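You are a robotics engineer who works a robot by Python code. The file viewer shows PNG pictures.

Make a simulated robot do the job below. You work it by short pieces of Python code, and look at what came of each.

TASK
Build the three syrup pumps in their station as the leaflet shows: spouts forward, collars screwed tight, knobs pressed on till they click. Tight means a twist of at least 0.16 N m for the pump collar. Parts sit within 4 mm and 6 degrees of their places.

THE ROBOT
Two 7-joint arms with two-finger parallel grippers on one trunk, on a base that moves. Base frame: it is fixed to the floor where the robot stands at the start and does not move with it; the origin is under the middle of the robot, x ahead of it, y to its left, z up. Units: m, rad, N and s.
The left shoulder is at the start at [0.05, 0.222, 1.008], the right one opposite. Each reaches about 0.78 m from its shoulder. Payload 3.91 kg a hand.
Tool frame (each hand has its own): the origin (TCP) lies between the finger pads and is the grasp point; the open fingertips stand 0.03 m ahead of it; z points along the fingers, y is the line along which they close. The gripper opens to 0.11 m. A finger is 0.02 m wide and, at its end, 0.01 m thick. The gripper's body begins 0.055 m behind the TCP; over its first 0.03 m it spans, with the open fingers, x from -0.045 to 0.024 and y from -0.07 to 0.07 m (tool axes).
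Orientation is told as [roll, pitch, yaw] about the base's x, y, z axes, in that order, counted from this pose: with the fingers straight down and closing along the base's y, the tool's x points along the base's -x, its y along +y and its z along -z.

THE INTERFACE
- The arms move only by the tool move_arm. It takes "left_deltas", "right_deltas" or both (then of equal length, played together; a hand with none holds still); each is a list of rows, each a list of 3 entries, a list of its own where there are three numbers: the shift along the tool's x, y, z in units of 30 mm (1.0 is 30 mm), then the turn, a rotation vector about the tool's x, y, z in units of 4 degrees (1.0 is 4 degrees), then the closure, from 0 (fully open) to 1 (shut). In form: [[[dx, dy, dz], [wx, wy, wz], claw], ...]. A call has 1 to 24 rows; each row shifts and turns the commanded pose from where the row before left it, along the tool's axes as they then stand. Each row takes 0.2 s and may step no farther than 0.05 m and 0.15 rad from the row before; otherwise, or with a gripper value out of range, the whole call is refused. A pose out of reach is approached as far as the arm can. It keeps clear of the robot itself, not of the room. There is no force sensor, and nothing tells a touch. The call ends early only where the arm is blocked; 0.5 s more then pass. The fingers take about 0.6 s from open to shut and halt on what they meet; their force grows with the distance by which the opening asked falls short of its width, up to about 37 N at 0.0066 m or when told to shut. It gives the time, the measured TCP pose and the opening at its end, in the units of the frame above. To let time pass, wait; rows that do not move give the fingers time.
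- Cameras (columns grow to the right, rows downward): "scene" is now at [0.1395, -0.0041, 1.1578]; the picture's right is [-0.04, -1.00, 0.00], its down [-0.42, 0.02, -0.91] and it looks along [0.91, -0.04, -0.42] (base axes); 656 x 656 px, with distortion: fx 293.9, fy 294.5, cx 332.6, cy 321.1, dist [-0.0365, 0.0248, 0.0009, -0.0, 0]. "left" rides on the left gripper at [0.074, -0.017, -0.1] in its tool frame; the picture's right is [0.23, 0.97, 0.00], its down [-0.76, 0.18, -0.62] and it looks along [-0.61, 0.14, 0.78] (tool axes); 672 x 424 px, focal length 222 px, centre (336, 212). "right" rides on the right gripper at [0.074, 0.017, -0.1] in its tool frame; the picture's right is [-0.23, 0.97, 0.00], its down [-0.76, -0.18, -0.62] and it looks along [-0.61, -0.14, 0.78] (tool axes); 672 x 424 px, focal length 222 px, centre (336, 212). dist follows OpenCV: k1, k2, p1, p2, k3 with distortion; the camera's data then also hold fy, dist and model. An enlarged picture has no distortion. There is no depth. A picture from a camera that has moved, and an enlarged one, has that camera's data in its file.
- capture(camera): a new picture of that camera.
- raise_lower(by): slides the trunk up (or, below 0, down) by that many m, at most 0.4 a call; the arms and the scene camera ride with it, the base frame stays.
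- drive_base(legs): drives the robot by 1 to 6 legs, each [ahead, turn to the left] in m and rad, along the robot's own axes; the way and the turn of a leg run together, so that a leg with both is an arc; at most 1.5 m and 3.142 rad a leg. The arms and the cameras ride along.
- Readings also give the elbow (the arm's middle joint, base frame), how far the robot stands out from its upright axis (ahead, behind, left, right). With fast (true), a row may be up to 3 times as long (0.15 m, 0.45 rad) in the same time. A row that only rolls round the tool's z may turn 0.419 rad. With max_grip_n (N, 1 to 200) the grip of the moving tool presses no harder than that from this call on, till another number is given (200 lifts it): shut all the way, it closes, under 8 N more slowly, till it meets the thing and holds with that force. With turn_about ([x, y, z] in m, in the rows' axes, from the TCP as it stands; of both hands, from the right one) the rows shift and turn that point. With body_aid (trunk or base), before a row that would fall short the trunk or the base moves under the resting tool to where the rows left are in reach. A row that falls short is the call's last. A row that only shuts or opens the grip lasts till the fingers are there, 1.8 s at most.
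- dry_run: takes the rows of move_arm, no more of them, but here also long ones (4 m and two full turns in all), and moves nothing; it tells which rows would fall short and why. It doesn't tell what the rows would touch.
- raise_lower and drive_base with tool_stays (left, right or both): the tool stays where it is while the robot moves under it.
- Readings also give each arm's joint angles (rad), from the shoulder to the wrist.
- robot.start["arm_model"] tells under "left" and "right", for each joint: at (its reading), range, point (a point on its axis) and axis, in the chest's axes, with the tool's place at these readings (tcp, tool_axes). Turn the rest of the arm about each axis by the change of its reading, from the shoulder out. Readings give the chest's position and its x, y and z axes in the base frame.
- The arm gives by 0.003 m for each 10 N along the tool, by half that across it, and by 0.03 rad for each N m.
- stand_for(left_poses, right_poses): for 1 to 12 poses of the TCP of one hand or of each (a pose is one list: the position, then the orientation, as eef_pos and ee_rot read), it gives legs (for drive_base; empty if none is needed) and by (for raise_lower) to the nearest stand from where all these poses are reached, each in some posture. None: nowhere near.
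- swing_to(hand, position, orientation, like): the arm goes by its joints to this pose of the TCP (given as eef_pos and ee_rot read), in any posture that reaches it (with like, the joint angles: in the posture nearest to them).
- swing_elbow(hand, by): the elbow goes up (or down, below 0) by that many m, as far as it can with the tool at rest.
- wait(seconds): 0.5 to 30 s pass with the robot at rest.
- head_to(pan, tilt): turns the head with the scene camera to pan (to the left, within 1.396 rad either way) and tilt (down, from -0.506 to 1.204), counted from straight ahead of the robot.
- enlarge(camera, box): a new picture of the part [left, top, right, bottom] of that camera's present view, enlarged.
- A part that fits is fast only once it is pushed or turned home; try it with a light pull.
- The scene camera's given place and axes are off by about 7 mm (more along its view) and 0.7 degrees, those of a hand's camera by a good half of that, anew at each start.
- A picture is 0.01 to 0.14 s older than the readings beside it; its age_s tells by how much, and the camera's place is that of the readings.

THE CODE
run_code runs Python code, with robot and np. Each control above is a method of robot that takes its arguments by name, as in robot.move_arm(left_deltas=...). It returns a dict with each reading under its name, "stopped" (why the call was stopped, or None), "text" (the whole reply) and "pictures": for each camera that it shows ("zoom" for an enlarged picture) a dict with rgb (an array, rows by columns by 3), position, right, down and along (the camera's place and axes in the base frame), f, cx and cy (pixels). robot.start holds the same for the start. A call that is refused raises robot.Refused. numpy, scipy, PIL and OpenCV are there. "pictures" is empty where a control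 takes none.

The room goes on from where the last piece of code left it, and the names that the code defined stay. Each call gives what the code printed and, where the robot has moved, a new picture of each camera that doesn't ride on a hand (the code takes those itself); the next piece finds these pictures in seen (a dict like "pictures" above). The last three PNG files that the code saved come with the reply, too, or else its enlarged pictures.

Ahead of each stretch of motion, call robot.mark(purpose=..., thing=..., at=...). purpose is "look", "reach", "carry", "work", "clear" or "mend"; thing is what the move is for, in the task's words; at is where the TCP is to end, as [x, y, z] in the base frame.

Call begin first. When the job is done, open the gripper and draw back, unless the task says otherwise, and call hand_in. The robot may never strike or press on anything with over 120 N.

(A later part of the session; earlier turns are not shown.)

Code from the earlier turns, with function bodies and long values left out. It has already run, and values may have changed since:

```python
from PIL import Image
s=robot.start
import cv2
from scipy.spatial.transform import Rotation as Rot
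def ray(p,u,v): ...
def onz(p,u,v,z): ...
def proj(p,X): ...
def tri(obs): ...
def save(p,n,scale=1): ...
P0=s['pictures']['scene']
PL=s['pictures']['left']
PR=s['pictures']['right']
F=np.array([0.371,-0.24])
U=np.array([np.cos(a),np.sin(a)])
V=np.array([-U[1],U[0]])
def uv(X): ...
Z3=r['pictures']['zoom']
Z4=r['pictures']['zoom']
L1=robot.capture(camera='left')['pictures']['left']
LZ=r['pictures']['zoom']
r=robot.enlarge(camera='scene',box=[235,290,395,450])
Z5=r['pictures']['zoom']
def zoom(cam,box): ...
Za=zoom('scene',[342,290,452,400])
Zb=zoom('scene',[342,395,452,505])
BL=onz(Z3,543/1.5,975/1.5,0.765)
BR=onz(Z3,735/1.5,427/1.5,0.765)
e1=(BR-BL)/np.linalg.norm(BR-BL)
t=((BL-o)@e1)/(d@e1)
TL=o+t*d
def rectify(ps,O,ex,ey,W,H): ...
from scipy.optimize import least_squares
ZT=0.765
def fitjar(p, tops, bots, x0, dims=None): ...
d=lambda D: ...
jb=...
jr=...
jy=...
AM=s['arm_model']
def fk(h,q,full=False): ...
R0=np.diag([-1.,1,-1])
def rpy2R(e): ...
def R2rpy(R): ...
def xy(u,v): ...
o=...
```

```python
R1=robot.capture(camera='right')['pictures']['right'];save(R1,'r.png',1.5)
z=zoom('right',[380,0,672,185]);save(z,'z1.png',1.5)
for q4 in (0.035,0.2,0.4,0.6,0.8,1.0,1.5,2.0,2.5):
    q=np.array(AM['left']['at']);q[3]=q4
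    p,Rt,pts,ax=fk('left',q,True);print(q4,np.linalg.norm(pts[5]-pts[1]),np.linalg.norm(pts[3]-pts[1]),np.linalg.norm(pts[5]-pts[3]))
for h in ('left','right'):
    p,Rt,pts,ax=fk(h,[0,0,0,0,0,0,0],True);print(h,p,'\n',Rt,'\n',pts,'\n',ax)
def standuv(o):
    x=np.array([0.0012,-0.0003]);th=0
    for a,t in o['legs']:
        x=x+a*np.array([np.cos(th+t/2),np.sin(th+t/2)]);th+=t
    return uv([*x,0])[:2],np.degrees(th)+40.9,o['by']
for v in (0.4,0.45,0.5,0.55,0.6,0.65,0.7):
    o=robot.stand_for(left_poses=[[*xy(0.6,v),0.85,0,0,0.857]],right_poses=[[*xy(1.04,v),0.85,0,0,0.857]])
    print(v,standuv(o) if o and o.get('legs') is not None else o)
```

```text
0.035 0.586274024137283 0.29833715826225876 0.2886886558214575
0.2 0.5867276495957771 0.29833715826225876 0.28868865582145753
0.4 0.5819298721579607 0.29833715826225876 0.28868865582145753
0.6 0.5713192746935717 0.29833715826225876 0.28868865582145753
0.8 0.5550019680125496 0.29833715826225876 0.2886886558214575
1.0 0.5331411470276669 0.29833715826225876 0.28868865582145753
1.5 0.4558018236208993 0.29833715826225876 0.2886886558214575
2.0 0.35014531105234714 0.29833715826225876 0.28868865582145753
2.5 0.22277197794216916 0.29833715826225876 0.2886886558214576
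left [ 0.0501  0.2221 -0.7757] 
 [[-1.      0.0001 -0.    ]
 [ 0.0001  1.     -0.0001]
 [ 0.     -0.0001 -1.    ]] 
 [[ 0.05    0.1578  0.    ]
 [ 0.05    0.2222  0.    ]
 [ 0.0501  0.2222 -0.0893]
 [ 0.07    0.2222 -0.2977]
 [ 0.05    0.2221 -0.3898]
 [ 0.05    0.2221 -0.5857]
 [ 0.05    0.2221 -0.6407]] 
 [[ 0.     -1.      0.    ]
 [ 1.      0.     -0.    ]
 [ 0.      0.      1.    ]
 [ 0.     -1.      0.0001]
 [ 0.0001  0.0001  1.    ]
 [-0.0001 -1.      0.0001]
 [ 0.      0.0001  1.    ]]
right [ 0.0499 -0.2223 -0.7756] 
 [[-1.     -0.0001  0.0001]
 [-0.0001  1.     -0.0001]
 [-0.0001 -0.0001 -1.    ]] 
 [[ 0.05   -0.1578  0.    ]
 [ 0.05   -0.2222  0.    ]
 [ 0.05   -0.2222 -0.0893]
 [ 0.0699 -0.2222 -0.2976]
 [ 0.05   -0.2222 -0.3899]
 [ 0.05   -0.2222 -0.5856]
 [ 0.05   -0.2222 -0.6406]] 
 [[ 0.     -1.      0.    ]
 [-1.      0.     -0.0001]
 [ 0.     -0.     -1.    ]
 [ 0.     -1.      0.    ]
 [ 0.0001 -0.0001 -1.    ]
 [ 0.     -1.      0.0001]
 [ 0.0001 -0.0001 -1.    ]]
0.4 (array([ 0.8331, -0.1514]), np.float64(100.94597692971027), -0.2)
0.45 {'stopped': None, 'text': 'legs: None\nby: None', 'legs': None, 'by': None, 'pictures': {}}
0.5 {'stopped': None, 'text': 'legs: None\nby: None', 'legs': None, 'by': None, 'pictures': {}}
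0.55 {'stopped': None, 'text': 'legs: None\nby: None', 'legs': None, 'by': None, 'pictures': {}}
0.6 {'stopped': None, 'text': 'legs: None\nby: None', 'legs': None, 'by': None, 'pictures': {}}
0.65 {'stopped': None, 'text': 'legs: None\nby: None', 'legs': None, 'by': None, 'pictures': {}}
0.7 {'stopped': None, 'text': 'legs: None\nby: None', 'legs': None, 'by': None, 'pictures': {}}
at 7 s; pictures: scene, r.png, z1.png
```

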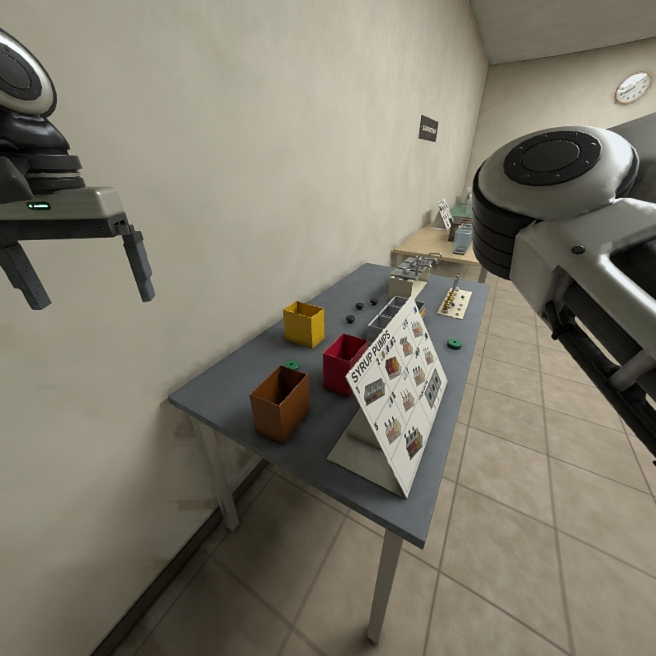

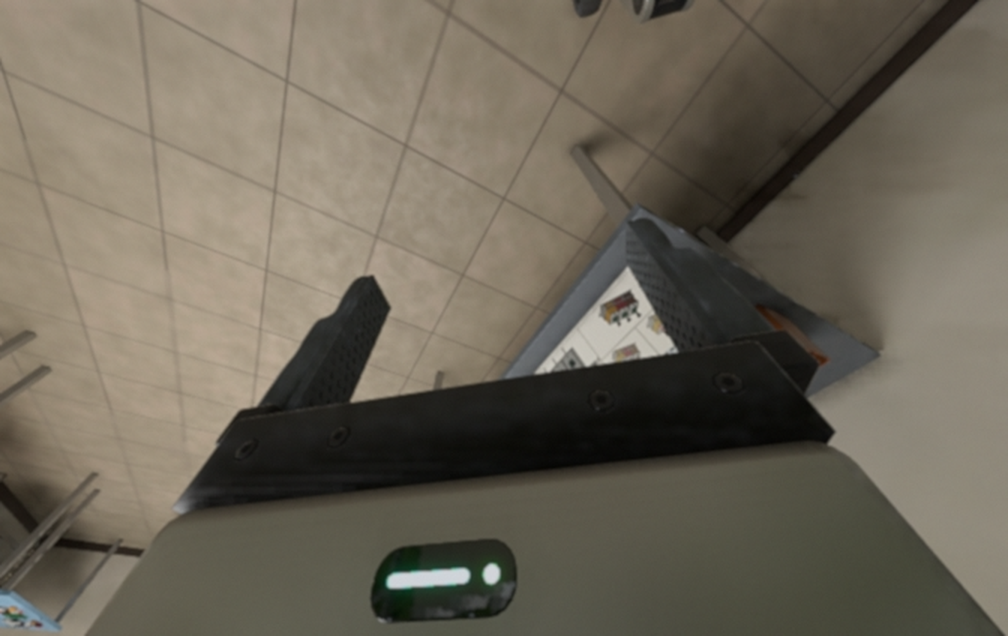

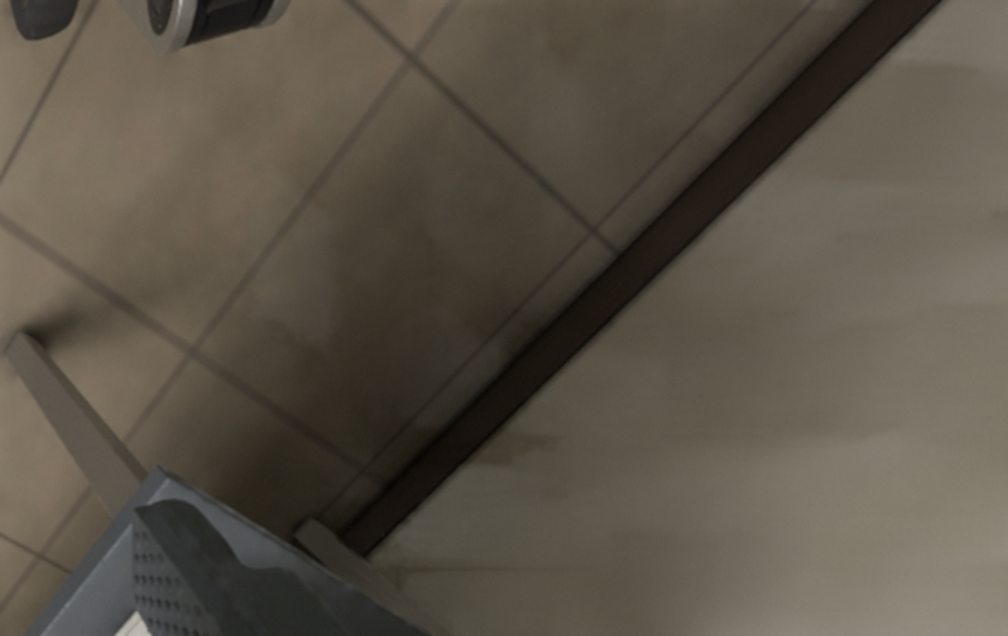

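```python
LIM=np.array(AM['left']['range'])
ST={}
def upd(r):
    for k,v in r.items():
        if k not in('pictures','text') and v is not None: ST[k]=v
    ST['stopped']=r.get('stopped')
    return r
upd(robot.capture(camera='scene'))
print(list(ST.keys()))
ST.update({'left_eef_pos':[0.5195,0.212,1.2419],'left_ee_rot':[0,0.002,-0.001],'right_eef_pos':[0.1776,-0.4434,1.2249],'right_ee_rot':[0,0,-0.002]}) if 'left_eef_pos' not in ST else None
def ikq(h,p,R,q0,wq=0.02,qpref=None,elb=None):
    qpref=q0 if qpref is None else qpref
    def res(q):
        pp,RR,pts,_=fk(h,q,True)
        r=[(pp-p)*100,Rot.from_matrix(RR@R.T).as_rotvec()*30,wq*(q-qpref)]
        if elb is not None: r.append([2*(pts[3][2]-elb)])
        return np.concatenate(r)
    so=least_squares(res,np.clip(q0,LIM[:,0]+1e-3,LIM[:,1]-1e-3),bounds=(LIM[:,0],LIM[:,1]))
    pp,RR,pts,_=fk(h,so.x,True)
    return so.x,np.linalg.norm(pp-p),np.linalg.norm(Rot.from_matrix(RR@R.T).as_rotvec()),pts
qR=np.array([1.937,-0.112,1.08,2.136,0.965,1.784,0.958]);qL=np.array([1.862,0.532,-1.342,1.148,1.658,-2.014,0.667])
q,e,er,pts=ikq('right',np.array([0.38,-0.14,-0.06]),rpy2R([0,0,0]),qL,elb=0.08)
print(q,e,er,pts[3])
for t in np.linspace(0,1,9):
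    p,Rt,pts,_=fk('right',qR+(q-qR)*t,True);print(round(t,2),p,Rt[:,2],pts[3])
o=robot.dry_run(right_deltas=[[[-6.7,10,2],[0,0,0],0]]);print(o)
def simlegs(x,legs,n=10):
    out=[np.array(x,float)]
    for a,t in legs:
        for i in range(n):
            u,v,th=out[-1];out.append(np.array([u+a/n*np.cos(th+t/n/2),v+a/n*np.sin(th+t/n/2),th+t/n]))
    return np.array(out)
x0=[-0.4376+0.001,-0.0615,np.radians(40.9)]
so=least_squares(lambda z:simlegs(x0,[[0,z[0]],[z[1],z[2]]])[-1]-[-0.21,0.24,np.radians(8)],[0.5,0.4,-1]);print(so.x)
for u,v,th in simlegs(x0,[[0,so.x[0]],[so.x[1],so.x[2]]],5): print(round(u,3),round(v,3),round(np.degrees(th)),'hand v',round(v+0.52*np.sin(th)+0.212*np.cos(th),3),'elbow v',round(v+0.3*np.sin(th)+0.358*np.cos(th),3))
```

```text
['taken', 'stopped']
[ 1.9107  0.7195 -1.5283  1.9396  1.9086 -1.7233  1.2517] 2.334933478798593e-07 4.6534323401097214e-07 [ 0.2732 -0.4034  0.0798]
0.0 [ 0.1774 -0.4441 -0.0028] [-0.001   0.0018 -1.    ] [ 0.3246 -0.2065  0.1154]
0.12 [ 0.0881 -0.525   0.1044] [-0.2485 -0.6018 -0.759 ] [ 0.3232 -0.2335  0.1193]
0.25 [-0.0047 -0.5019  0.2631] [-0.6078 -0.7756 -0.1702] [ 0.3202 -0.259   0.121 ]
0.38 [-0.0433 -0.3613  0.4049] [-0.8118 -0.3965  0.4287] [ 0.3161 -0.2833  0.1202]
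0.5 [ 0.0121 -0.1607  0.4605] [-0.6615  0.2965  0.6889] [ 0.311  -0.307   0.1169]
0.62 [0.1464 0.0042 0.3986] [-0.218   0.8634  0.4549] [ 0.3047 -0.3306  0.111 ]
0.75 [0.2938 0.0591 0.2448] [ 0.2148  0.9666 -0.1398] [ 0.2968 -0.3546  0.1027]
0.88 [ 0.3814 -0.0059  0.0675] [ 0.3153  0.5868 -0.7458] [ 0.2865 -0.3789  0.0921]
1.0 [ 0.38 -0.14 -0.06] [-0. -0. -1.] [ 0.2732 -0.4034  0.0798]
{'stopped': None, 'text': 'right hand would fall short: row 1 (row 1: joint 2, 6 at its end (1 is at the shoulder); short by 0.261 m and 0.0 rad; another posture of the arm reaches the last pose; with body_aid the robot looks for a place from which the rows are in reach)', 'right hand would fall short': 'row 1 (row 1: joint 2, 6 at its end (1 is at the shoulder); short by 0.261 m and 0.0 rad; another posture of the arm reaches the last pose; with body_aid the robot looks for a place from which the rows are in reach)', 'pictures': {}}
[ 0.9991  0.4186 -1.5733]
-0.437 -0.062 41 hand v 0.439 elbow v 0.406
-0.437 -0.062 52 hand v 0.48 elbow v 0.395
-0.437 -0.062 64 hand v 0.499 elbow v 0.366
-0.437 -0.062 75 hand v 0.495 elbow v 0.32
-0.437 -0.062 87 hand v 0.47 elbow v 0.259
-0.437 -0.062 98 hand v 0.423 elbow v 0.185
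-0.435 0.022 80 hand v 0.571 elbow v 0.379
-0.408 0.101 62 hand v 0.66 elbow v 0.534
-0.358 0.168 44 hand v 0.682 elbow v 0.634
-0.289 0.216 26 hand v 0.635 elbow v 0.67
-0.209 0.241 8 hand v 0.523 elbow v 0.637
at 7 s; pictures: scene
```

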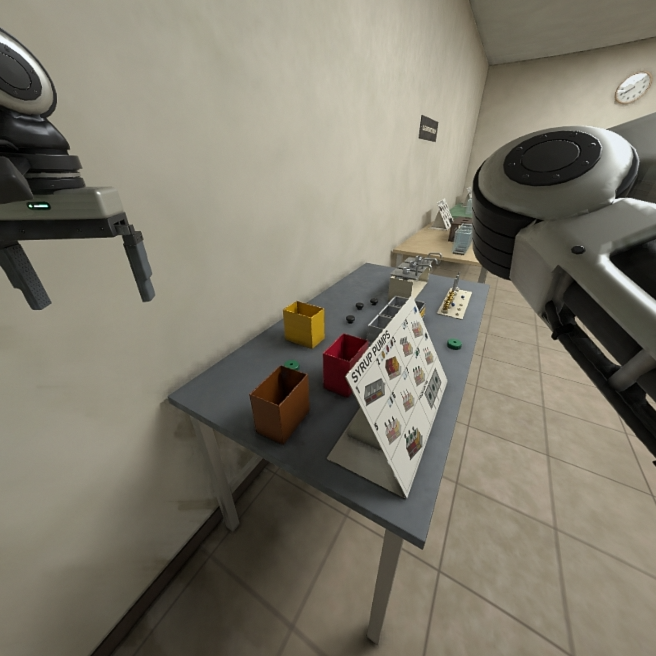

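```python
robot.mark(purpose='reach',thing='brown jar',at=[0.7104,-0.0039,0.88])
q,e,er,pts=ikq('right',np.array([0.40,-0.14,-0.07]),rpy2R([0,0,0]),qL,elb=0.06);print(q)
try:
    r=upd(robot.swing_to(hand='right',position=[0.40,-0.14,1.158],orientation=[0,0,0],like=[float(x) for x in q]));print(r['text'])
except robot.Refused as ex: print('refused',ex)
```

```text
[ 1.8125  0.6939 -1.4616  1.8738  1.8312 -1.7635  1.2155]
t: 14.1
left_eef_pos: [0.5199, 0.2119, 1.2428]
left_ee_rot: [0.0, 0.002, -0.001]
left_opening: 0.1097
left_joint angles: [1.862, 0.532, -1.342, 1.148, 1.658, -2.014, 0.667]
left_elbow: [0.3035, 0.3577, 1.308]
right_eef_pos: [0.3999, -0.1396, 1.1581]
right_ee_rot: [0.0, 0.001, -0.004]
right_opening: 0.11
right_joint angles: [1.782, 0.691, -1.422, 1.873, 1.815, -1.789, 1.223]
right_elbow: [0.2916, -0.395, 1.2822]
trunk travel left (down, up): [-0.47, 0.012]
robot x, y, heading: [0.0012, -0.0003, 0.0]
stands out: [0.568, 0.293, 0.425, 0.459]
chest position: [-0.0002, 0.0003, 1.228]
chest axes: [[1.0, 0.0, 0.0], [0.0, 1.0, 0.0], [0.0, 0.0, 1.0]]
head pan, tilt: [-0.201, 0.497]
at 14 s; pictures: scene
```

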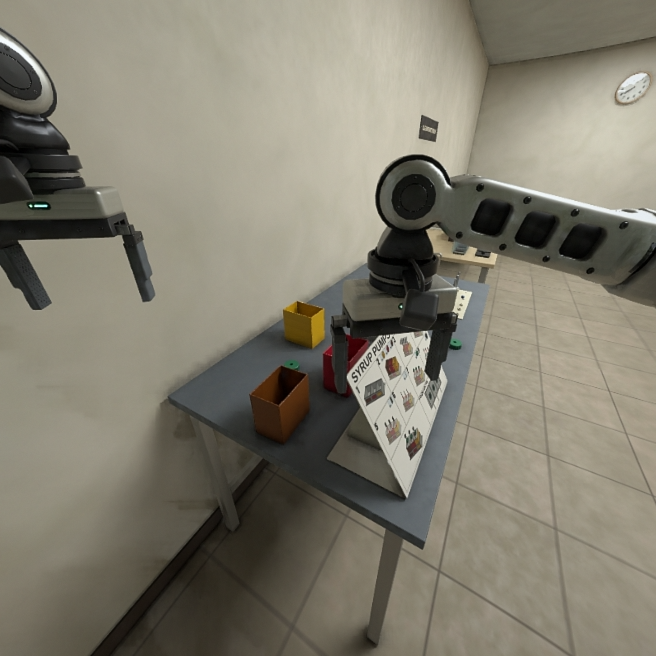

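```python
so=least_squares(lambda z:simlegs(x0,[[0.10,z[0]],[z[1],z[2]]])[-1]-[-0.215,0.235,np.radians(8)],[0.5,0.4,-1]);print(so.x)
legs=[[0.10,float(so.x[0])],[float(so.x[1]),float(so.x[2])]]
tr=simlegs(x0,legs,10)
hv=max(v+0.52*np.sin(th)+0.212*np.cos(th) for u,v,th in tr);ev=max(v+0.3*np.sin(th)+0.358*np.cos(th) for u,v,th in tr);print(hv,ev)
if hv<0.69 and ev<0.69:
    robot.mark(purpose='reach',thing='pump collar at the rear and brown jar',at=[*xy(0.29,0.515),0.8])
    r=upd(robot.drive_base(legs=legs));print(r['text'])
    r=upd(robot.head_to(pan=0.15,tilt=0.85))
    print(uv([*ST['robot x, y, heading'][:2],0]),np.degrees(ST['robot x, y, heading'][2])+40.9)
```

```text
[ 0.8559  0.3009 -1.4301]
0.6961530283944036 0.6681913368495422
at 14 s; pictures: none, as the robot has not moved
```

```python
so=least_squares(lambda z:simlegs(x0,[[0.05,z[0]],[z[1],z[2]]])[-1]-[-0.21,0.22,np.radians(8)],[0.5,0.4,-1]);print(so.x)
legs=[[0.05,float(so.x[0])],[float(so.x[1]),float(so.x[2])]]
tr=simlegs(x0,legs,10)
hv=max(v+0.52*np.sin(th)+0.212*np.cos(th) for u,v,th in tr);ev=max(v+0.3*np.sin(th)+0.358*np.cos(th) for u,v,th in tr);print(hv,ev)
if hv<0.68 and ev<0.69:
    robot.mark(purpose='reach',thing='pump collar at the rear and brown jar',at=[*xy(0.29,0.515),0.8])
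    r=upd(robot.drive_base(legs=legs));print(r['text'])
    r=upd(robot.head_to(pan=0.15,tilt=0.85))
    print(uv([*ST['robot x, y, heading'][:2],0]),np.degrees(ST['robot x, y, heading'][2])+40.9)
```

```text
[ 0.8566  0.3428 -1.4308]
0.6713847449581539 0.6508683975112397
t: 24.1
left_eef_pos: [0.8862, 0.0442, 1.2439]
left_ee_rot: [0.0, -0.001, -0.446]
left_opening: 0.1097
left_joint angles: [1.861, 0.531, -1.34, 1.147, 1.656, -2.014, 0.665]
left_elbow: [0.7551, 0.2665, 1.3066]
right_eef_pos: [0.6278, -0.2201, 1.1569]
right_ee_rot: [-0.001, -0.001, -0.45]
right_opening: 0.11
right_joint angles: [1.78, 0.691, -1.421, 1.873, 1.815, -1.789, 1.222]
right_elbow: [0.414, -0.4044, 1.2796]
trunk travel left (down, up): [-0.47, 0.013]
robot x, y, heading: [0.3273, 0.0756, -0.448]
stands out: [0.569, 0.293, 0.424, 0.459]
chest position: [0.3258, 0.078, 1.2277]
chest axes: [[0.902, -0.4317, 0.0], [0.4317, 0.902, 0.0], [0.0, 0.0, 1.0]]
head pan, tilt: [-0.201, 0.497]
stopped in leg 2: the robot was blocked (the scanner: something stands in the base's way); the commanded pose is now the measured one
[-0.2397  0.2099  0.    ] 15.231490778139118
at 25 s; pictures: scene
```

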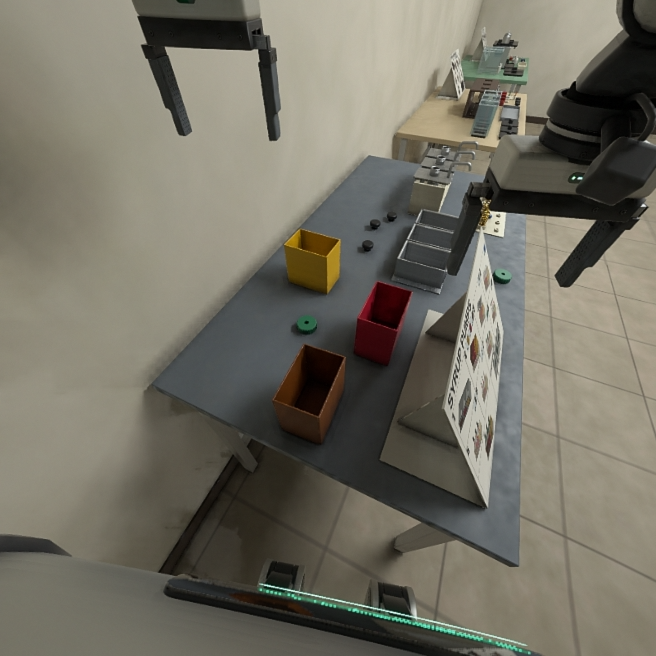

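```python
DB={}
def snap(cam,name,box=None):
    p=(robot.capture(camera=cam)['pictures'][cam] if box is None else zoom(cam,box))
    p['cam']=cam;p['st']={k:(np.array(v) if isinstance(v,list) else v) for k,v in ST.items()}
    DB[name]=p;return p
def boxat(p,X,half):
    c=proj(p,X)[0];h,w=p['rgb'].shape[:2]
    hx=half;hy=half*h/w
    cx=np.clip(c[0],hx,w-hx);cy=np.clip(c[1],hy,h-hy)
    return [cx-hx,cy-hy,cx+hx,cy+hy]
S3=snap('scene','S3')
a=snap('scene','S3a',[262,305,402,445]);save(a,'z1.png',1.5)
b=snap('scene','S3b',[352,135,502,300]);save(b,'z2.png',1.5)
c=snap('left','L3');save(c,'l.png',1.5)
```

```text
at 25 s; pictures: z1.png, z2.png, l.png
```

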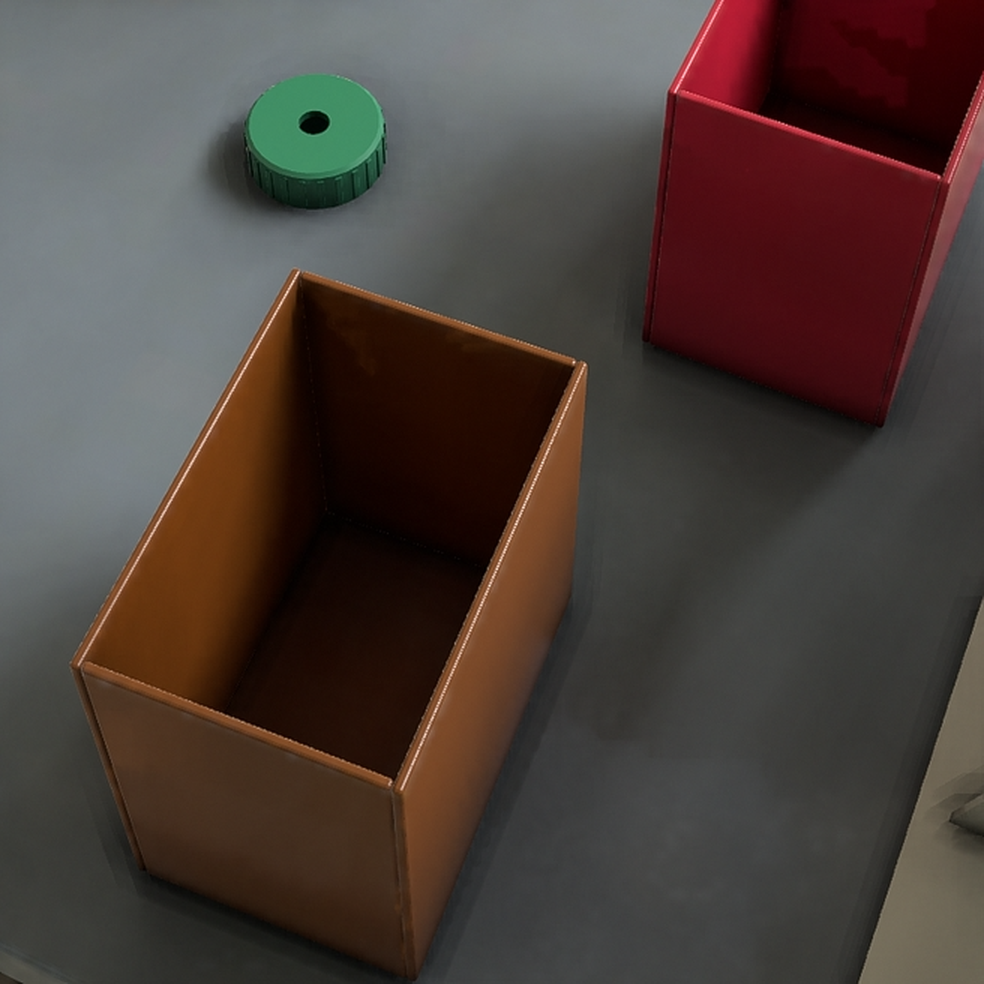

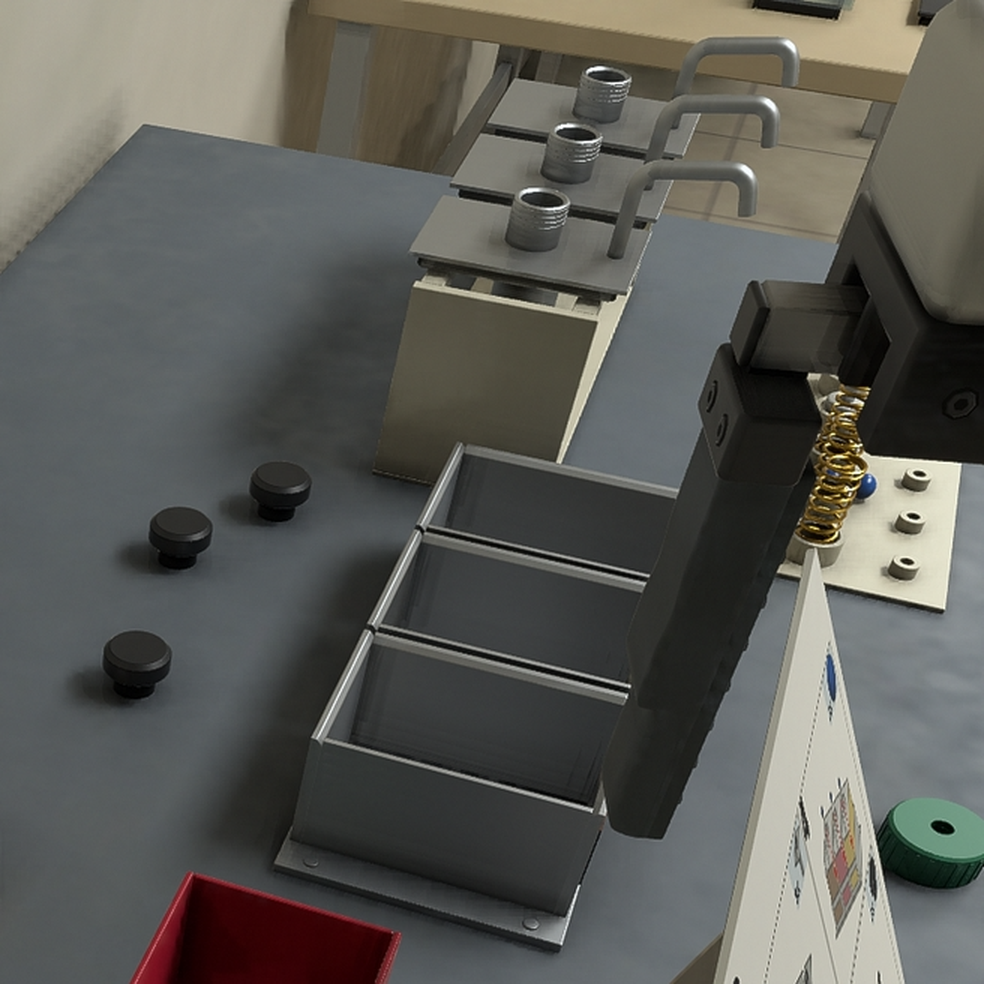

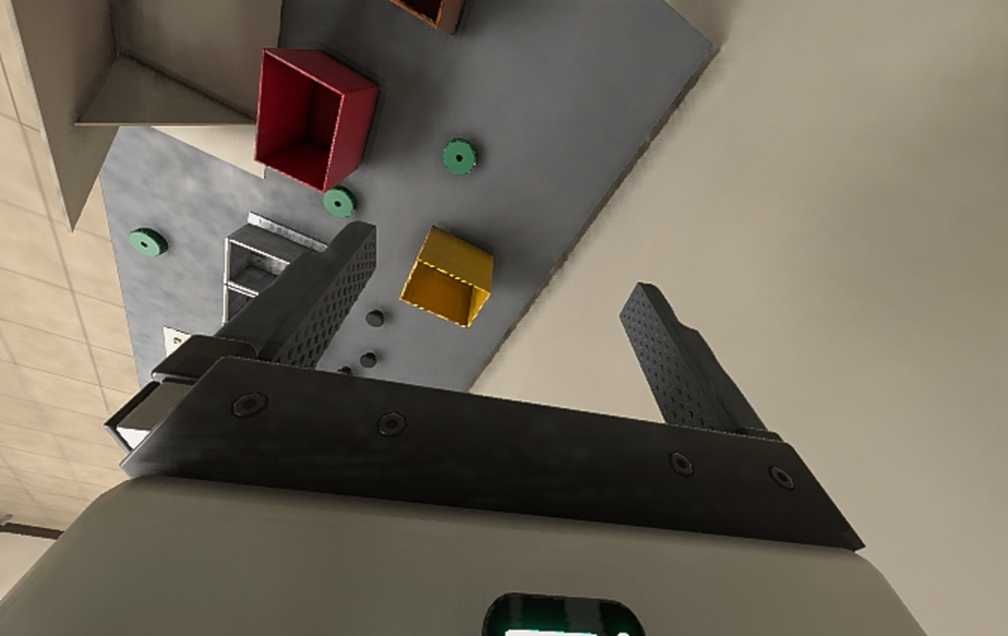

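```python
def toolpose(h,st=None):
    st=ST if st is None else st
    return np.array(st[h+'_eef_pos'],float),rpy2R(st[h+'_ee_rot'])
def draw(p,polys=(),pts=(),name='o.png',scale=1.5,col=(255,0,255),gain=1.0):
    im=cv2.resize(p['rgb'],None,fx=scale,fy=scale,interpolation=cv2.INTER_CUBIC)
    if gain!=1: im=(255*(im/255.)**(1/gain)).astype(np.uint8)
    im=np.ascontiguousarray(im)
    for P in polys:
        q=(proj(p,np.array(P))+0.5)*scale-0.5
        if np.abs(q).max()<1e5: cv2.polylines(im,[np.round(q*16).astype(np.int32)],False,col,1,cv2.LINE_AA,4)
    for X in pts:
        q=(proj(p,np.array(X))[0]+0.5)*scale-0.5
        cv2.drawMarker(im,tuple(int(round(x)) for x in q),(255,255,0),cv2.MARKER_CROSS,11,1)
    Image.fromarray(im).save(name);return im
def fingerpolys(h,st=None,op=None):
    st=ST if st is None else st
    t,R=toolpose(h,st);o=(st[h+'_opening'] if op is None else op)/2;out=[]
    for sg in (1,-1):
        tip=np.array([[0.01,sg*o,0.03],[-0.01,sg*o,0.03],[-0.01,sg*(o+0.01),0.03],[0.01,sg*(o+0.01),0.03],[0.01,sg*o,0.03]])
        face=np.array([[0.01,sg*o,0.03],[0.01,sg*o,-0.03],[-0.01,sg*o,-0.03],[-0.01,sg*o,0.03]])
        out+= [tip@R.T+t,face@R.T+t]
    return out
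for h in('left','right'):
    p=snap(h,h[0].upper()+'3f',[156,100,516,327]);draw(p,fingerpolys(h),name=h+'.png',scale=2,gain=1.6)
p=snap('scene','S3f',[130,0,300,170]);draw(p,fingerpolys('left'),name='z1.png',scale=1.5,gain=1.6)
```

```text
at 25 s; pictures: left.png, right.png, z1.png
```

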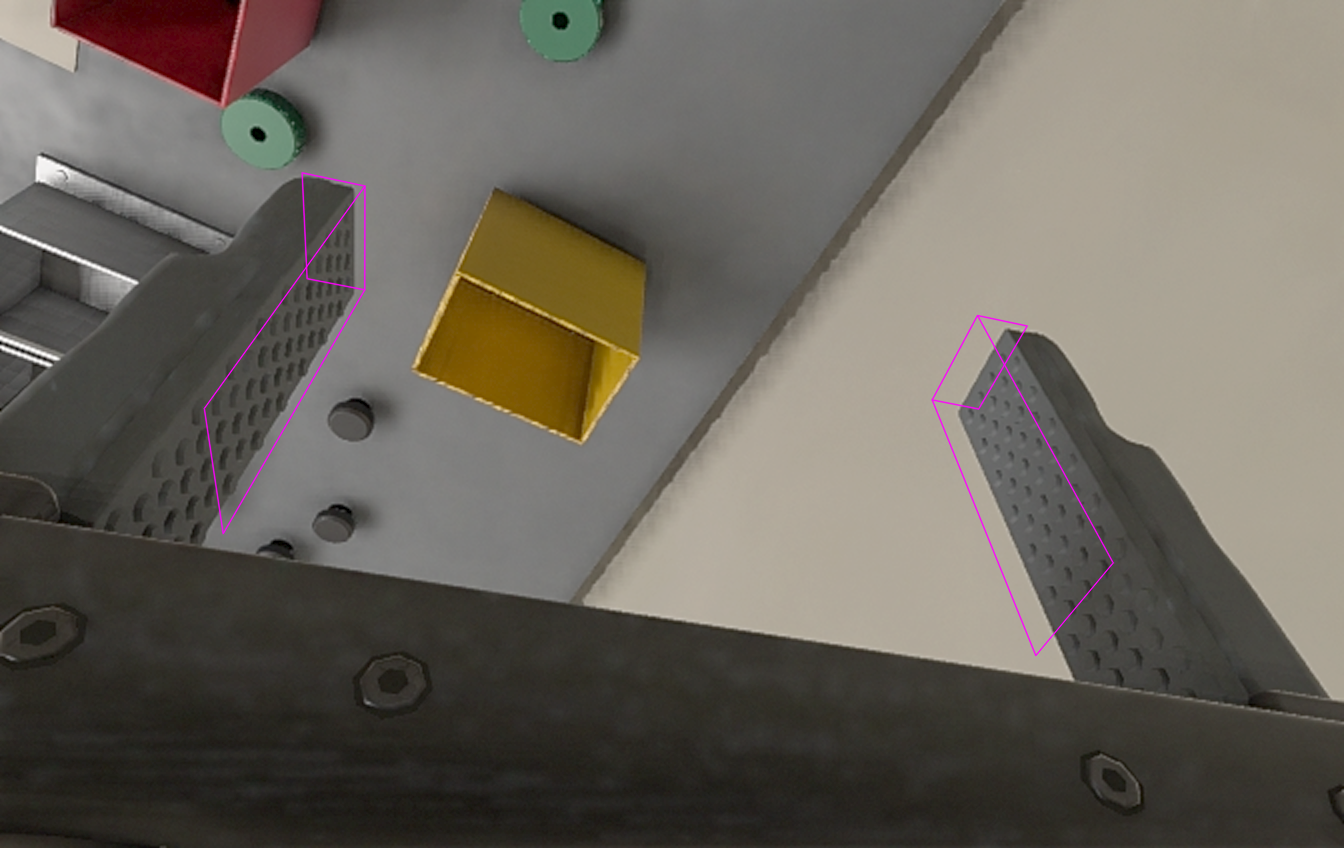

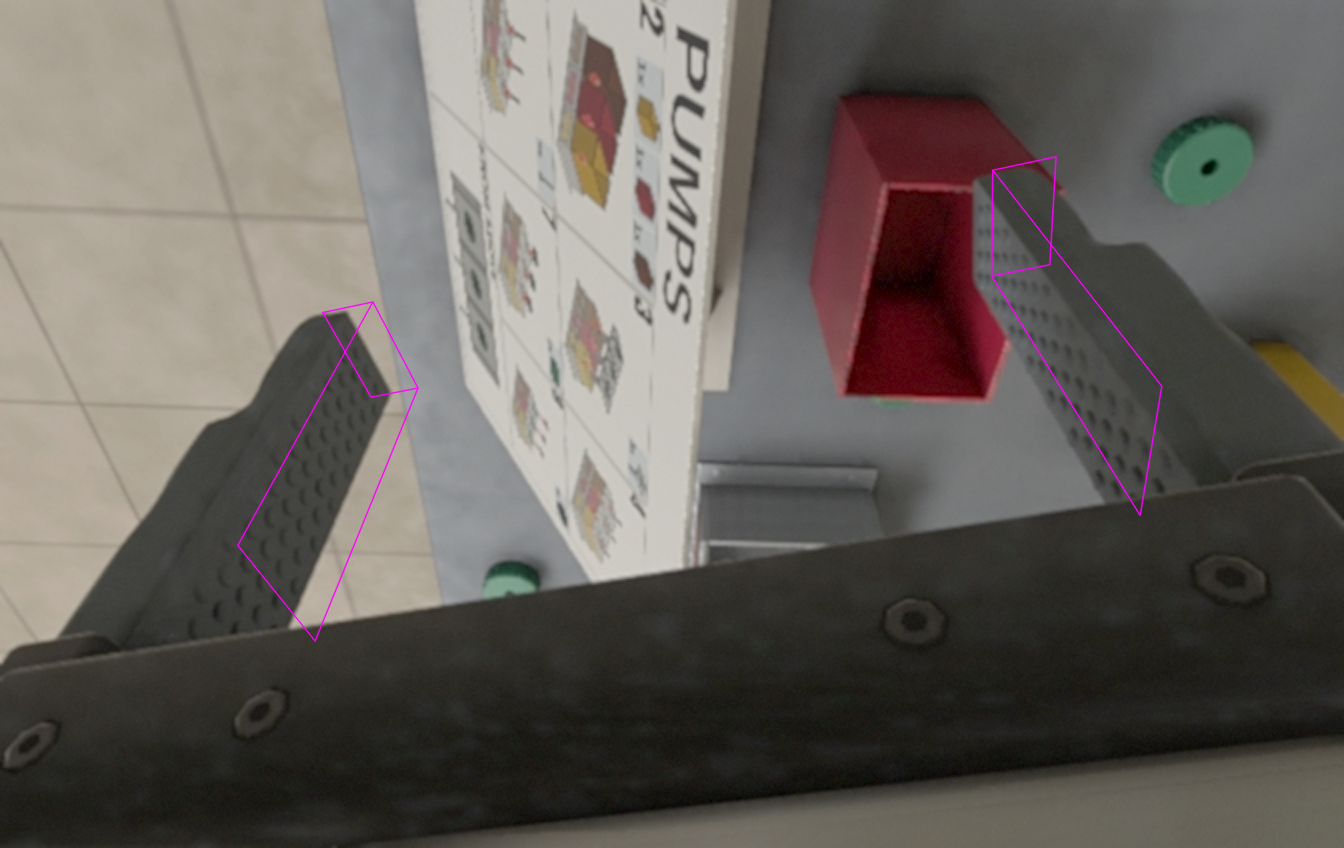

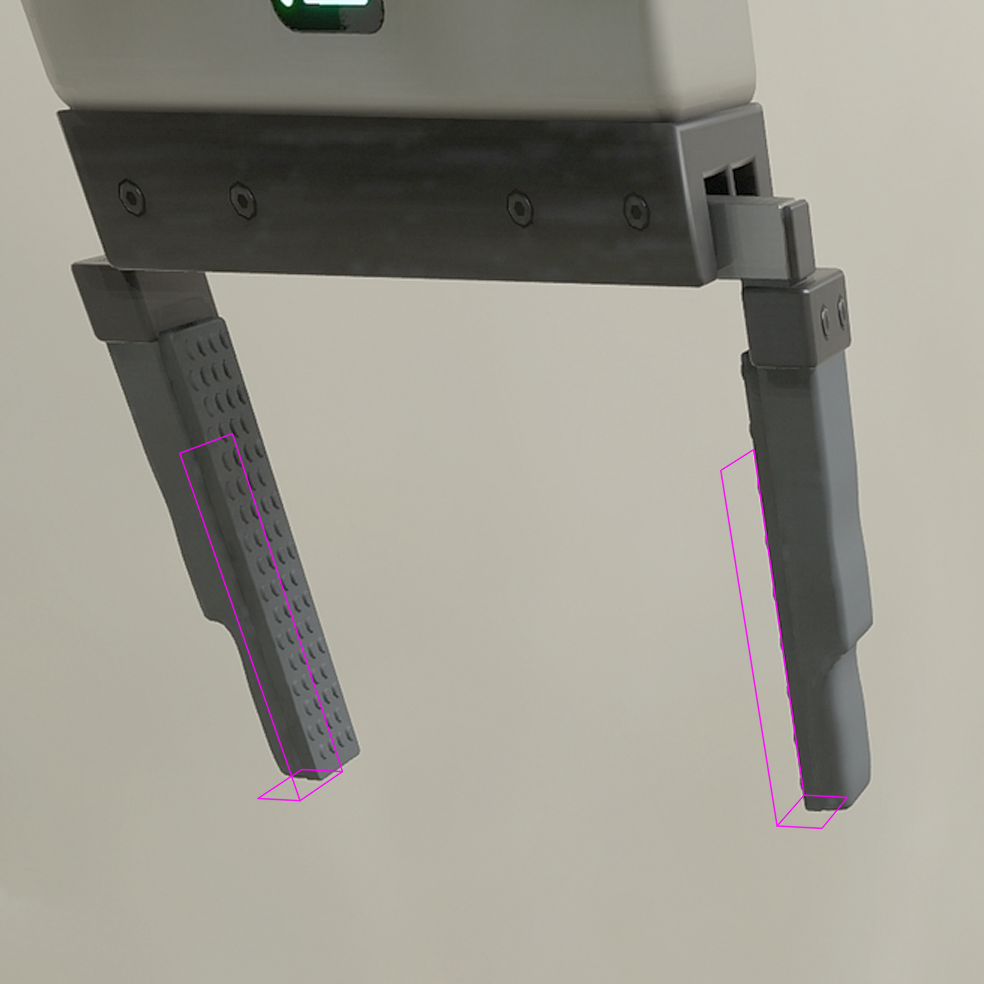

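```python
def camR(p): return np.array([p['right'],p['down'],p['along']]).T
st0={k:v for k,v in s.items() if k not in('pictures','text')}
st1=dict(st0);st1.update({'left_eef_pos':[0.5195,0.212,1.2419],'left_ee_rot':[0,0.002,-0.001],'right_eef_pos':[0.1776,-0.4434,1.2249],'right_ee_rot':[0,0,-0.002],'chest position':[-0.0002,0.0003,1.2279],'left_joint angles':qL,'right_joint angles':qR})
for h,p,st in [('left',PL,st0),('left',L1,st1),('left',DB['L3'],ST),('left',DB['L3f'],ST),('right',PR,st0),('right',R1,st1),('right',DB['R3f'],ST)]:
    t,R=toolpose(h,st)
    C=np.array(st['chest axes']).T;pf,Rf=fk(h,st[h+'_joint angles']);tf=np.array(st['chest position'])+C@pf;Rf=C@Rf
    print(h,'reading',R.T@(p['position']-t),Rot.from_matrix(R.T@camR(p)).as_rotvec(),'| fk',Rf.T@(p['position']-tf),Rot.from_matrix(Rf.T@camR(p)).as_rotvec())
print({k:v for k,v in ST.items()})
r=robot.capture(camera='left');print(r['text'],r.keys())
```

```text
left reading [ 0.0759 -0.0164 -0.1016] [-0.5682 -0.4507  1.2867] | fk [ 0.0745 -0.0164 -0.1007] [-0.5673 -0.4494  1.2886]
left reading [ 0.0743 -0.0176 -0.103 ] [-0.569  -0.4534  1.284 ] | fk [ 0.0748 -0.0177 -0.1012] [-0.5677 -0.4525  1.2875]
left reading [ 0.0752 -0.0178 -0.1012] [-0.5667 -0.4497  1.2884] | fk [ 0.0757 -0.0182 -0.1014] [-0.5675 -0.4492  1.2885]
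left reading [ 0.0752 -0.0178 -0.1012] [-0.5667 -0.4497  1.2884] | fk [ 0.0757 -0.0182 -0.1014] [-0.5675 -0.4492  1.2885]
right reading [ 0.0714  0.0163 -0.1005] [-0.4797 -0.6021  1.7219] | fk [ 0.072   0.0176 -0.1003] [-0.4792 -0.6031  1.7249]
right reading [ 0.0734  0.0156 -0.1   ] [-0.4778 -0.6021  1.7207] | fk [ 0.0731  0.0163 -0.0997] [-0.4769 -0.605   1.722 ]
right reading [ 0.0729  0.0157 -0.1019] [-0.4775 -0.5998  1.722 ] | fk [ 0.072   0.0177 -0.1007] [-0.4771 -0.6033  1.7239]
{'taken': '', 'stopped': None, 'left_eef_pos': [0.8862, 0.0442, 1.2439], 'left_ee_rot': [0.0, -0.001, -0.446], 'right_eef_pos': [0.6278, -0.2201, 1.1569], 'right_ee_rot': [-0.001, -0.001, -0.45], 't': 25.4, 'left_opening': 0.1097, 'left_joint angles': [1.861, 0.531, -1.34, 1.147, 1.656, -2.014, 0.665], 'left_elbow': [0.7551, 0.2665, 1.3066], 'right_opening': 0.11, 'right_joint angles': [1.78, 0.691, -1.421, 1.873, 1.815, -1.789, 1.222], 'right_elbow': [0.414, -0.4044, 1.2796], 'trunk travel left (down, up)': [-0.47, 0.013], 'robot x, y, heading': [0.3273, 0.0756, -0.448], 'stands out': [0.569, 0.293, 0.424, 0.459], 'chest position': [0.3258, 0.078, 1.2277], 'chest axes': [[0.902, -0.4317, 0.0], [0.4317, 0.902, 0.0], [0.0, 0.0, 1.0]], 'head pan, tilt': [0.148, 0.848], 'stopped in leg 2': "the robot was blocked (the scanner: something stands in the base's way); the commanded pose is now the measured one"}
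taken dict_keys(['stopped', 'text', 'taken', 'pictures'])
at 25 s; pictures: none, as the robot has not moved
```

```python
from scipy.sparse import lil_matrix
MNT={'left':(np.array([0.0750,-0.0174,-0.1014]),Rot.from_rotvec([-0.5677,-0.4508,1.2872]).as_matrix()),
     'right':(np.array([0.0725,0.0165,-0.1005]),Rot.from_rotvec([-0.478,-0.6025,1.7226]).as_matrix())}
def fused(h,st,p=None):
    t,R=toolpose(h,st)
    hd=st['robot x, y, heading'][2];C=np.array(st['chest axes'],float).T
    Uu,_,Vv=np.linalg.svd(C);C=Uu@Vv
    pf,Rf=fk(h,st[h+'_joint angles']);ts=[t,np.array(st['chest position'])+C@pf];Rs=[R,C@Rf]
    if p is not None:
        Rc=camR(p);Uu,_,Vv=np.linalg.svd(Rc);Rc=Uu@Vv
        R3=Rc@MNT[h][1].T;Rs.append(R3)
    Rm=Rot.from_matrix(np.array(Rs)).mean().as_matrix()
    if p is not None: ts.append(p['position']-Rm@MNT[h][0])
    return np.mean(ts,0),Rm
STAND=[1]
for n,p in DB.items(): p['stand']=1
def reg(n,p,cam,st,stand): p['cam']=cam;p['st']=st;p['stand']=stand;DB[n]=p
st1['t']=6.7
reg('P0',P0,'scene',st0,0);reg('Z5',Z5,'scene',st1,0);reg('LZ',LZ,'left',st1,0);reg('Z4',Z4,'scene',st1,0);reg('Z3',Z3,'scene',st1,0);reg('PL',PL,'left',st0,0);reg('R1',R1,'right',st1,0)
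OBS=[]  # (pic,point,u,v,sigma_px)
def add(n,scale,D,sig=1.0):
    for k,q in D.items():
        OBS[:]=[o for o in OBS if not(o[0]==n and o[1]==k)]
        OBS.append((n,k,(q[0]+0.5)/scale-0.5,(q[1]+0.5)/scale-0.5,sig))
add('Z5',1.5,dict(bT0=(281,460),bT1=(448,514),bT2=(272,712),bT3=(90,639),bB2=(296,949),bB3=(132,868),rT0=(667,266),rT1=(817,307),rT2=(703,441),rT3=(541,390),rB2=(697,659),rB3=(546,599),yT0=(296,120),yT1=(381,70),yT2=(550,115),yT3=(470,172),yB0=(311,303),yB3=(474,361),c1=(348,455),k1=(709,168),k2=(765,90),k3=(854,65)))
add('S3a',1.5,dict(bT0=(294,268),bT1=(587,363),bT2=(399,793),bT3=(70,666),bB2=(414,980),bB3=(139,868),rT2=(946,181),rT3=(667,91),rB2=(882,428),rB3=(643,340),c1=(314,122)))
add('S3b',1.5,dict(k1=(137,650),k2=(181,525),k3=(281,479),rT0=(189,872),rT1=(401,933),c2=(942,828),scrLB=(311,861),scrLF=(531,923),n1=(544,198),n2=(577,134),n3=(606,77),trayFL=(946,608)))
add('Z4',1.5,dict(c2=(710,953),n1=(279,303),n2=(336,249),n3=(389,201),trayFL=(777,750)))
add('L3f',2,dict(c1=(560,20),c3=(258,134),yT3=(457,273),yT0=(639,358),yT1=(581,443),yT2=(413,370),yB3=(496,188),yB0=(646,261),k1=(349,421),k2=(332,524),rT0=(223,105),rT1=(51,28),scrLF=(62,176),scrLB=(224,241)))
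add('R3f',2,dict(c1=(1209,166),rT2=(883,184),rT1=(840,400),rT0=(992,401),rB2=(838,97),rB3=(980,100)))
add('LZ',1.5,dict(rT2=(305,226),rT1=(249,291),rT0=(327,341),rT3=(388,287),rB2=(385,180),bT2=(507,143),bT1=(432,224),bB2=(555,107),bB3=(617,168)),1.5)
add('L3f',2,{'left:tip+-':(353,187),'left:tip--':(355,291),'left:tip++':(1006,330),'left:tip-+':(960,411),'left:so-':(40,636),'left:si-':(392,684),'left:si+':(1112,782)})
add('R3f',2,{'right:tip+-':(347,313),'right:tip--':(388,397),'right:tip++':(973,181),'right:tip-+':(976,285),'right:so-':(30,745),'right:si-':(260,713),'right:si+':(913,621),'right:so+':(1230,579)})
add('S3f',1.5,{'left:tip++':(318,779),'left:tip-+':(360,755),'left:tip+-':(806,809),'left:so+':(131,198),'left:si+':(243,201),'left:si-':(520,208),'left:so-':(637,211)})
CAL={c:np.zeros(6) for c in('scene','left','right')};GEO=np.array([0.01,0,0.03,0.02,0.025,0.045,-0.07]);WP={};NZ={};DR={}
def toolpt(k,op,G):
    if k.startswith('tip'):
        sx=1 if k[3]=='+' else -1;sy=1 if k[4]=='+' else -1
        return np.array([sx*G[0],sy*(op/2+G[1]),G[2]])
    sy=1 if k[2]=='+' else -1
    return np.array([G[3],sy*(G[4] if k[1]=='i' else G[5]),G[6]])
def rv(w): return cv2.Rodrigues(np.array(w,float))[0]
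def basepose(p):
    if '_b' not in p:
        if p['cam']=='scene':
            Uu,_,Vv=np.linalg.svd(camR(p));p['_b']=(np.array(p['position']),Uu@Vv)
        else: p['_b']=fused(p['cam'],p['st'],p)
    return p['_b']
def handpose(h,st,nz):
    key=(st['t'],h)
    if key not in HP:
        pp=[p for p in DB.values() if p['cam']==h and p['st']['t']==st['t']]
        HP[key]=fused(h,st,pp[0] if pp else None)
    t,R=HP[key];n=nz.get(key,np.zeros(6));return t+n[:3],rv(n[3:])@R
HP={}
def campose(p,cal=None,nz=None):
    cal=CAL if cal is None else cal;nz=NZ if nz is None else nz
    c=p['cam']
    if c=='scene':
        t,R=basepose(p);n=nz.get((p['st']['t'],c),np.zeros(6));t=t+n[:3];R=rv(n[3:])@R
    else:
        t,R=handpose(c,p['st'],nz);t=t+R@MNT[c][0];R=R@MNT[c][1]
    return t+R@cal[c][:3],R@rv(cal[c][3:])
def C(p):
    if isinstance(p,str): p=DB[p]
    t,R=campose(p);q=dict(p);q.update(position=t,right=R[:,0],down=R[:,1],along=R[:,2]);return q
def pixn(p,u,v):
    if p.get('dist') is not None:
        K=np.array([[p['f'],0,p['cx']],[0,p.get('fy',p['f']),p['cy']],[0,0,1]])
        return cv2.undistortPoints(np.array([[[u,v]]],float),K,np.array(p['dist'],float))[0,0]
    return np.array([(u-p['cx'])/p['f'],(v-p['cy'])/p['f']])
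def BA(ref,verbose=True,drift=(0.004,0.004)):
    cnt={}
    for o in OBS: cnt[o[1]]=cnt.get(o[1],0)+1
    obs=[o for o in OBS if ':' in o[1] or cnt[o[1]]>1]
    pts=sorted({o[1] for o in obs if ':' not in o[1]})
    keys=sorted({(DB[o[0]]['st']['t'],DB[o[0]]['cam']) for o in obs}|{(DB[o[0]]['st']['t'],o[1].split(':')[0]) for o in obs if ':' in o[1]})
    stands=sorted({DB[o[0]]['stand'] for o in obs}-{ref})
    for k in pts:
        if k not in WP: WP[k]=tri([(C(o[0]),o[2],o[3]) for o in obs if o[1]==k])[0]
    idx={};x=[]
    def reg_(k,v): idx[k]=slice(len(x),len(x)+len(v));x.extend(v)
    for c in CAL: reg_(('cal',c),CAL[c])
    reg_('geo',GEO)
    for k in pts: reg_(('p',k),WP[k])
    for k in keys: reg_(('n',k),NZ.get(k,np.zeros(6)))
    for k in stands: reg_(('d',k),np.zeros(3))
    x=np.array(x);xn=[pixn(DB[o[0]],o[2],o[3]) for o in obs]
    x00=np.zeros_like(x);w=np.zeros_like(x)
    w[idx[('cal','scene')]]=1/np.array([.005,.005,.008,.009,.009,.009])
    for c in('left','right'): w[idx[('cal',c)]]=1/np.array([.003,.003,.005,.006,.006,.006])
    x00[idx['geo']]=[0.01,0,0.03,0.02,0.025,0.045,-0.07];w[idx['geo']]=1/np.array([.001,.001,.0005,.02,.02,.02,.02])
    for k in keys: w[idx[('n',k)]]=1/np.array([.0005]*3+[.001]*3) if k[1]!='scene' else 1/np.array([.0007]*3+[.0015]*3)
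    for k in stands: w[idx[('d',k)]]=1/np.array([drift[0],drift[0],drift[1]])
    def res(x):
        cal={c:x[idx[('cal',c)]] for c in CAL};nz={k:x[idx[('n',k)]] for k in keys};G=x[idx['geo']];cp={};r=[]
        for o,n in zip(obs,xn):
            p=DB[o[0]];kk=(p['st']['t'],p['cam'])
            if kk not in cp: cp[kk]=campose(p,cal,nz)
            t,R=cp[kk]
            if ':' in o[1]:
                h,k=o[1].split(':');th,Rh=handpose(h,p['st'],nz);X=th+Rh@toolpt(k,p['st'][h+'_opening'],G)
            else:
                X=x[idx[('p',o[1])]]
                if p['stand']!=ref:
                    dd=x[idx[('d',p['stand'])]];c0=np.array([*p['st']['robot x, y, heading'][:2],0]);X=c0+rv([0,0,dd[2]])@(X-c0)+[dd[0],dd[1],0]
            c=R.T@(X-t);r.append((c[:2]/c[2]-n)*p['f']/o[4])
        return np.concatenate(r+[(x-x00)*w])
    Sp=lil_matrix((2*len(obs)+len(x),len(x)),dtype=int)
    for i,o in enumerate(obs):
        p=DB[o[0]];sl=[idx[('cal',p['cam'])],idx[('n',(p['st']['t'],p['cam']))]]
        if ':' in o[1]: sl+=[idx['geo'],idx[('n',(p['st']['t'],o[1].split(':')[0]))]]
        else: sl+=[idx[('p',o[1])]]+([idx[('d',p['stand'])]] if p['stand']!=ref else [])
        for a in sl: Sp[2*i:2*i+2,a]=1
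    for j in range(len(x)): Sp[2*len(obs)+j,j]=1
    from scipy.optimize._numdiff import approx_derivative,group_columns
    Sp=Sp.tocsc();grp=group_columns(Sp)
    for it in range(6):
        r=res(x);J=approx_derivative(res,x,method='2-point',abs_step=1e-7,f0=r,sparsity=(Sp,grp)).toarray()
        W=np.ones(len(r));e=np.hypot(r[0:2*len(obs):2],r[1:2*len(obs):2])
        if it>1: W[:2*len(obs)]=np.repeat(np.sqrt(1/np.maximum(1,e/1.5)),2)
        Jw=J*W[:,None];Hh=Jw.T@Jw+1e-3*np.eye(len(x));x=x-np.linalg.solve(Hh,Jw.T@(r*W))
    sd=np.sqrt(np.diag(np.linalg.inv(Hh)))
    for c in CAL: CAL[c]=x[idx[('cal',c)]].copy()
    GEO[:]=x[idx['geo']]
    for k in pts: WP[k]=x[idx[('p',k)]].copy()
    for k in keys: NZ[k]=x[idx[('n',k)]].copy()
    for k in stands: DR[k]=x[idx[('d',k)]].copy()
    r=res(x)[:2*len(obs)].reshape(-1,2);e=np.linalg.norm(r,axis=1)
    if verbose:
        print('rms',np.sqrt((e**2).mean()),'worst',[(obs[i][:2],round(e[i],1)) for i in np.argsort(-e)[:5]])
        for c in CAL: print(c,CAL[c]*1000,'+-',sd[idx[('cal',c)]]*1000)
        print('geo',GEO*1000,'drift',{k:DR[k]*1000 for k in stands})
    return {k:sd[idx[('p',k)]] for k in pts}
sd=BA(1)
for k in sd: print(k,WP[k],uv(WP[k]),sd[k]*1000)
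```

```text
rms 0.680742627540767 worst [(('S3f', 'left:tip-+'), np.float64(1.7)), (('R3f', 'right:tip-+'), np.float64(1.7)), (('R3f', 'right:tip--'), np.float64(1.6)), (('R3f', 'rT0'), np.float64(1.4)), (('S3b', 'rT1'), np.float64(1.4))]
scene [-3.999   2.0867 -4.0216 -6.5956  1.9131 -4.9604] +- [1.6341 1.9944 1.4748 3.4555 2.6308 2.1404]
left [-1.5656 -2.197   6.2834  4.0879 -3.5416 -4.6672] +- [0.2355 0.5443 0.7333 3.1725 1.8798 1.6726]
right [ 2.5126 -1.196  -1.6742 -0.0774  4.7965 -0.1876] +- [0.2498 0.5716 0.7467 3.3302 2.02   1.6313]
geo [  9.5998   1.273   29.8812  23.5771  25.4267  46.3029 -64.2685] drift {0: array([ 2.649 ,  0.1139, -0.3606])}
bB2 [0.6262 0.0052 0.7591] [0.0324 0.3525 0.7591] [1.7536 1.0892 2.8056]
bB3 [0.678  0.0713 0.7608] [0.0282 0.4363 0.7608] [1.9542 1.0609 2.9855]
bT0 [ 0.7766 -0.0057  0.888 ] [0.1532 0.4427 0.888 ] [2.345  0.8004 2.7638]
bT1 [ 0.7226 -0.0722  0.8903] [0.1559 0.357  0.8903] [1.8493 0.9373 2.3734]
bT2 [0.6254 0.0052 0.8882] [0.0318 0.3519 0.8882] [1.5415 0.9454 2.2237]
bT3 [0.6779 0.0717 0.8878] [0.0279 0.4365 0.8878] [1.8354 0.9327 2.5029]
c1 [ 0.9194 -0.039   0.7794] [0.2829 0.511  0.7794] [1.9793 0.9424 2.4033]
c2 [ 0.9371 -0.6461  0.7798] [0.6937 0.0637 0.7798] [3.5783 3.8172 3.6141]
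k1 [ 1.1816 -0.3065  0.79  ] [0.6562 0.4805 0.79  ] [4.3468 2.4432 3.915 ]
k2 [ 1.2935 -0.3785  0.7903] [0.788  0.4993 0.7903] [5.7456 3.3143 4.6193]
k3 [ 1.3348 -0.4631  0.7848] [0.8746 0.4624 0.7848] [9.4714 5.0686 6.1583]
n1 [ 1.3641 -0.6227  0.9235] [1.0012 0.361  0.9235] [8.4892 5.7612 4.6729]
n2 [ 1.4456 -0.6932  0.9237] [1.109  0.3611 0.9237] [9.8128 6.8125 5.0974]
n3 [ 1.5351 -0.7693  0.9211] [1.2265 0.3621 0.9211] [11.3926  8.0583  5.5946]
rB2 [ 0.7527 -0.191   0.7593] [0.2564 0.2869 0.7593] [1.8977 1.2398 2.7517]
rB3 [ 0.8076 -0.1267  0.7603] [0.2558 0.3715 0.7603] [2.1065 1.0768 2.8626]
rT0 [ 0.9002 -0.2076  0.8907] [0.3788 0.371  0.8907] [1.7363 1.1182 1.9585]
rT1 [ 0.8472 -0.2725  0.8894] [0.3812 0.2872 0.8894] [1.6079 1.29   1.9424]
rT2 [ 0.7526 -0.19    0.8891] [0.2557 0.2877 0.8891] [1.6162 1.0554 2.0917]
rT3 [ 0.8096 -0.1267  0.8865] [0.2573 0.3728 0.8865] [2.3456 1.1168 2.6256]
scrLB [ 1.0164 -0.3372  0.7675] [0.5515 0.3491 0.7675] [3.3117 2.6735 3.9858]
scrLF [ 0.9452 -0.4217  0.7666] [0.553  0.2387 0.7666] [2.8115 2.9862 3.8043]
trayFL [ 1.1187 -0.7979  0.7652] [0.9304 0.0678 0.7652] [5.3711 5.6241 4.6329]
yB0 [ 1.1007 -0.0286  0.7643] [0.4131 0.6375 0.7643] [3.5347 1.3805 3.4594]
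yB3 [ 1.0215 -0.1211  0.7615] [0.4139 0.5158 0.7615] [2.8941 1.4046 3.1282]
yT0 [ 1.1039 -0.0294  0.8914] [0.4161 0.639  0.8914] [3.2527 1.2434 2.872 ]
yT1 [ 1.1651 -0.086   0.8913] [0.4994 0.6364 0.8913] [4.009  1.4832 3.2331]
yT2 [ 1.0828 -0.1789  0.8906] [0.498  0.5122 0.8906] [3.0605 1.5689 2.7968]
yT3 [ 1.0209 -0.1225  0.8905] [0.4143 0.5143 0.8905] [2.483  1.2616 2.4877]
at 25 s; pictures: none, as the robot has not moved
```

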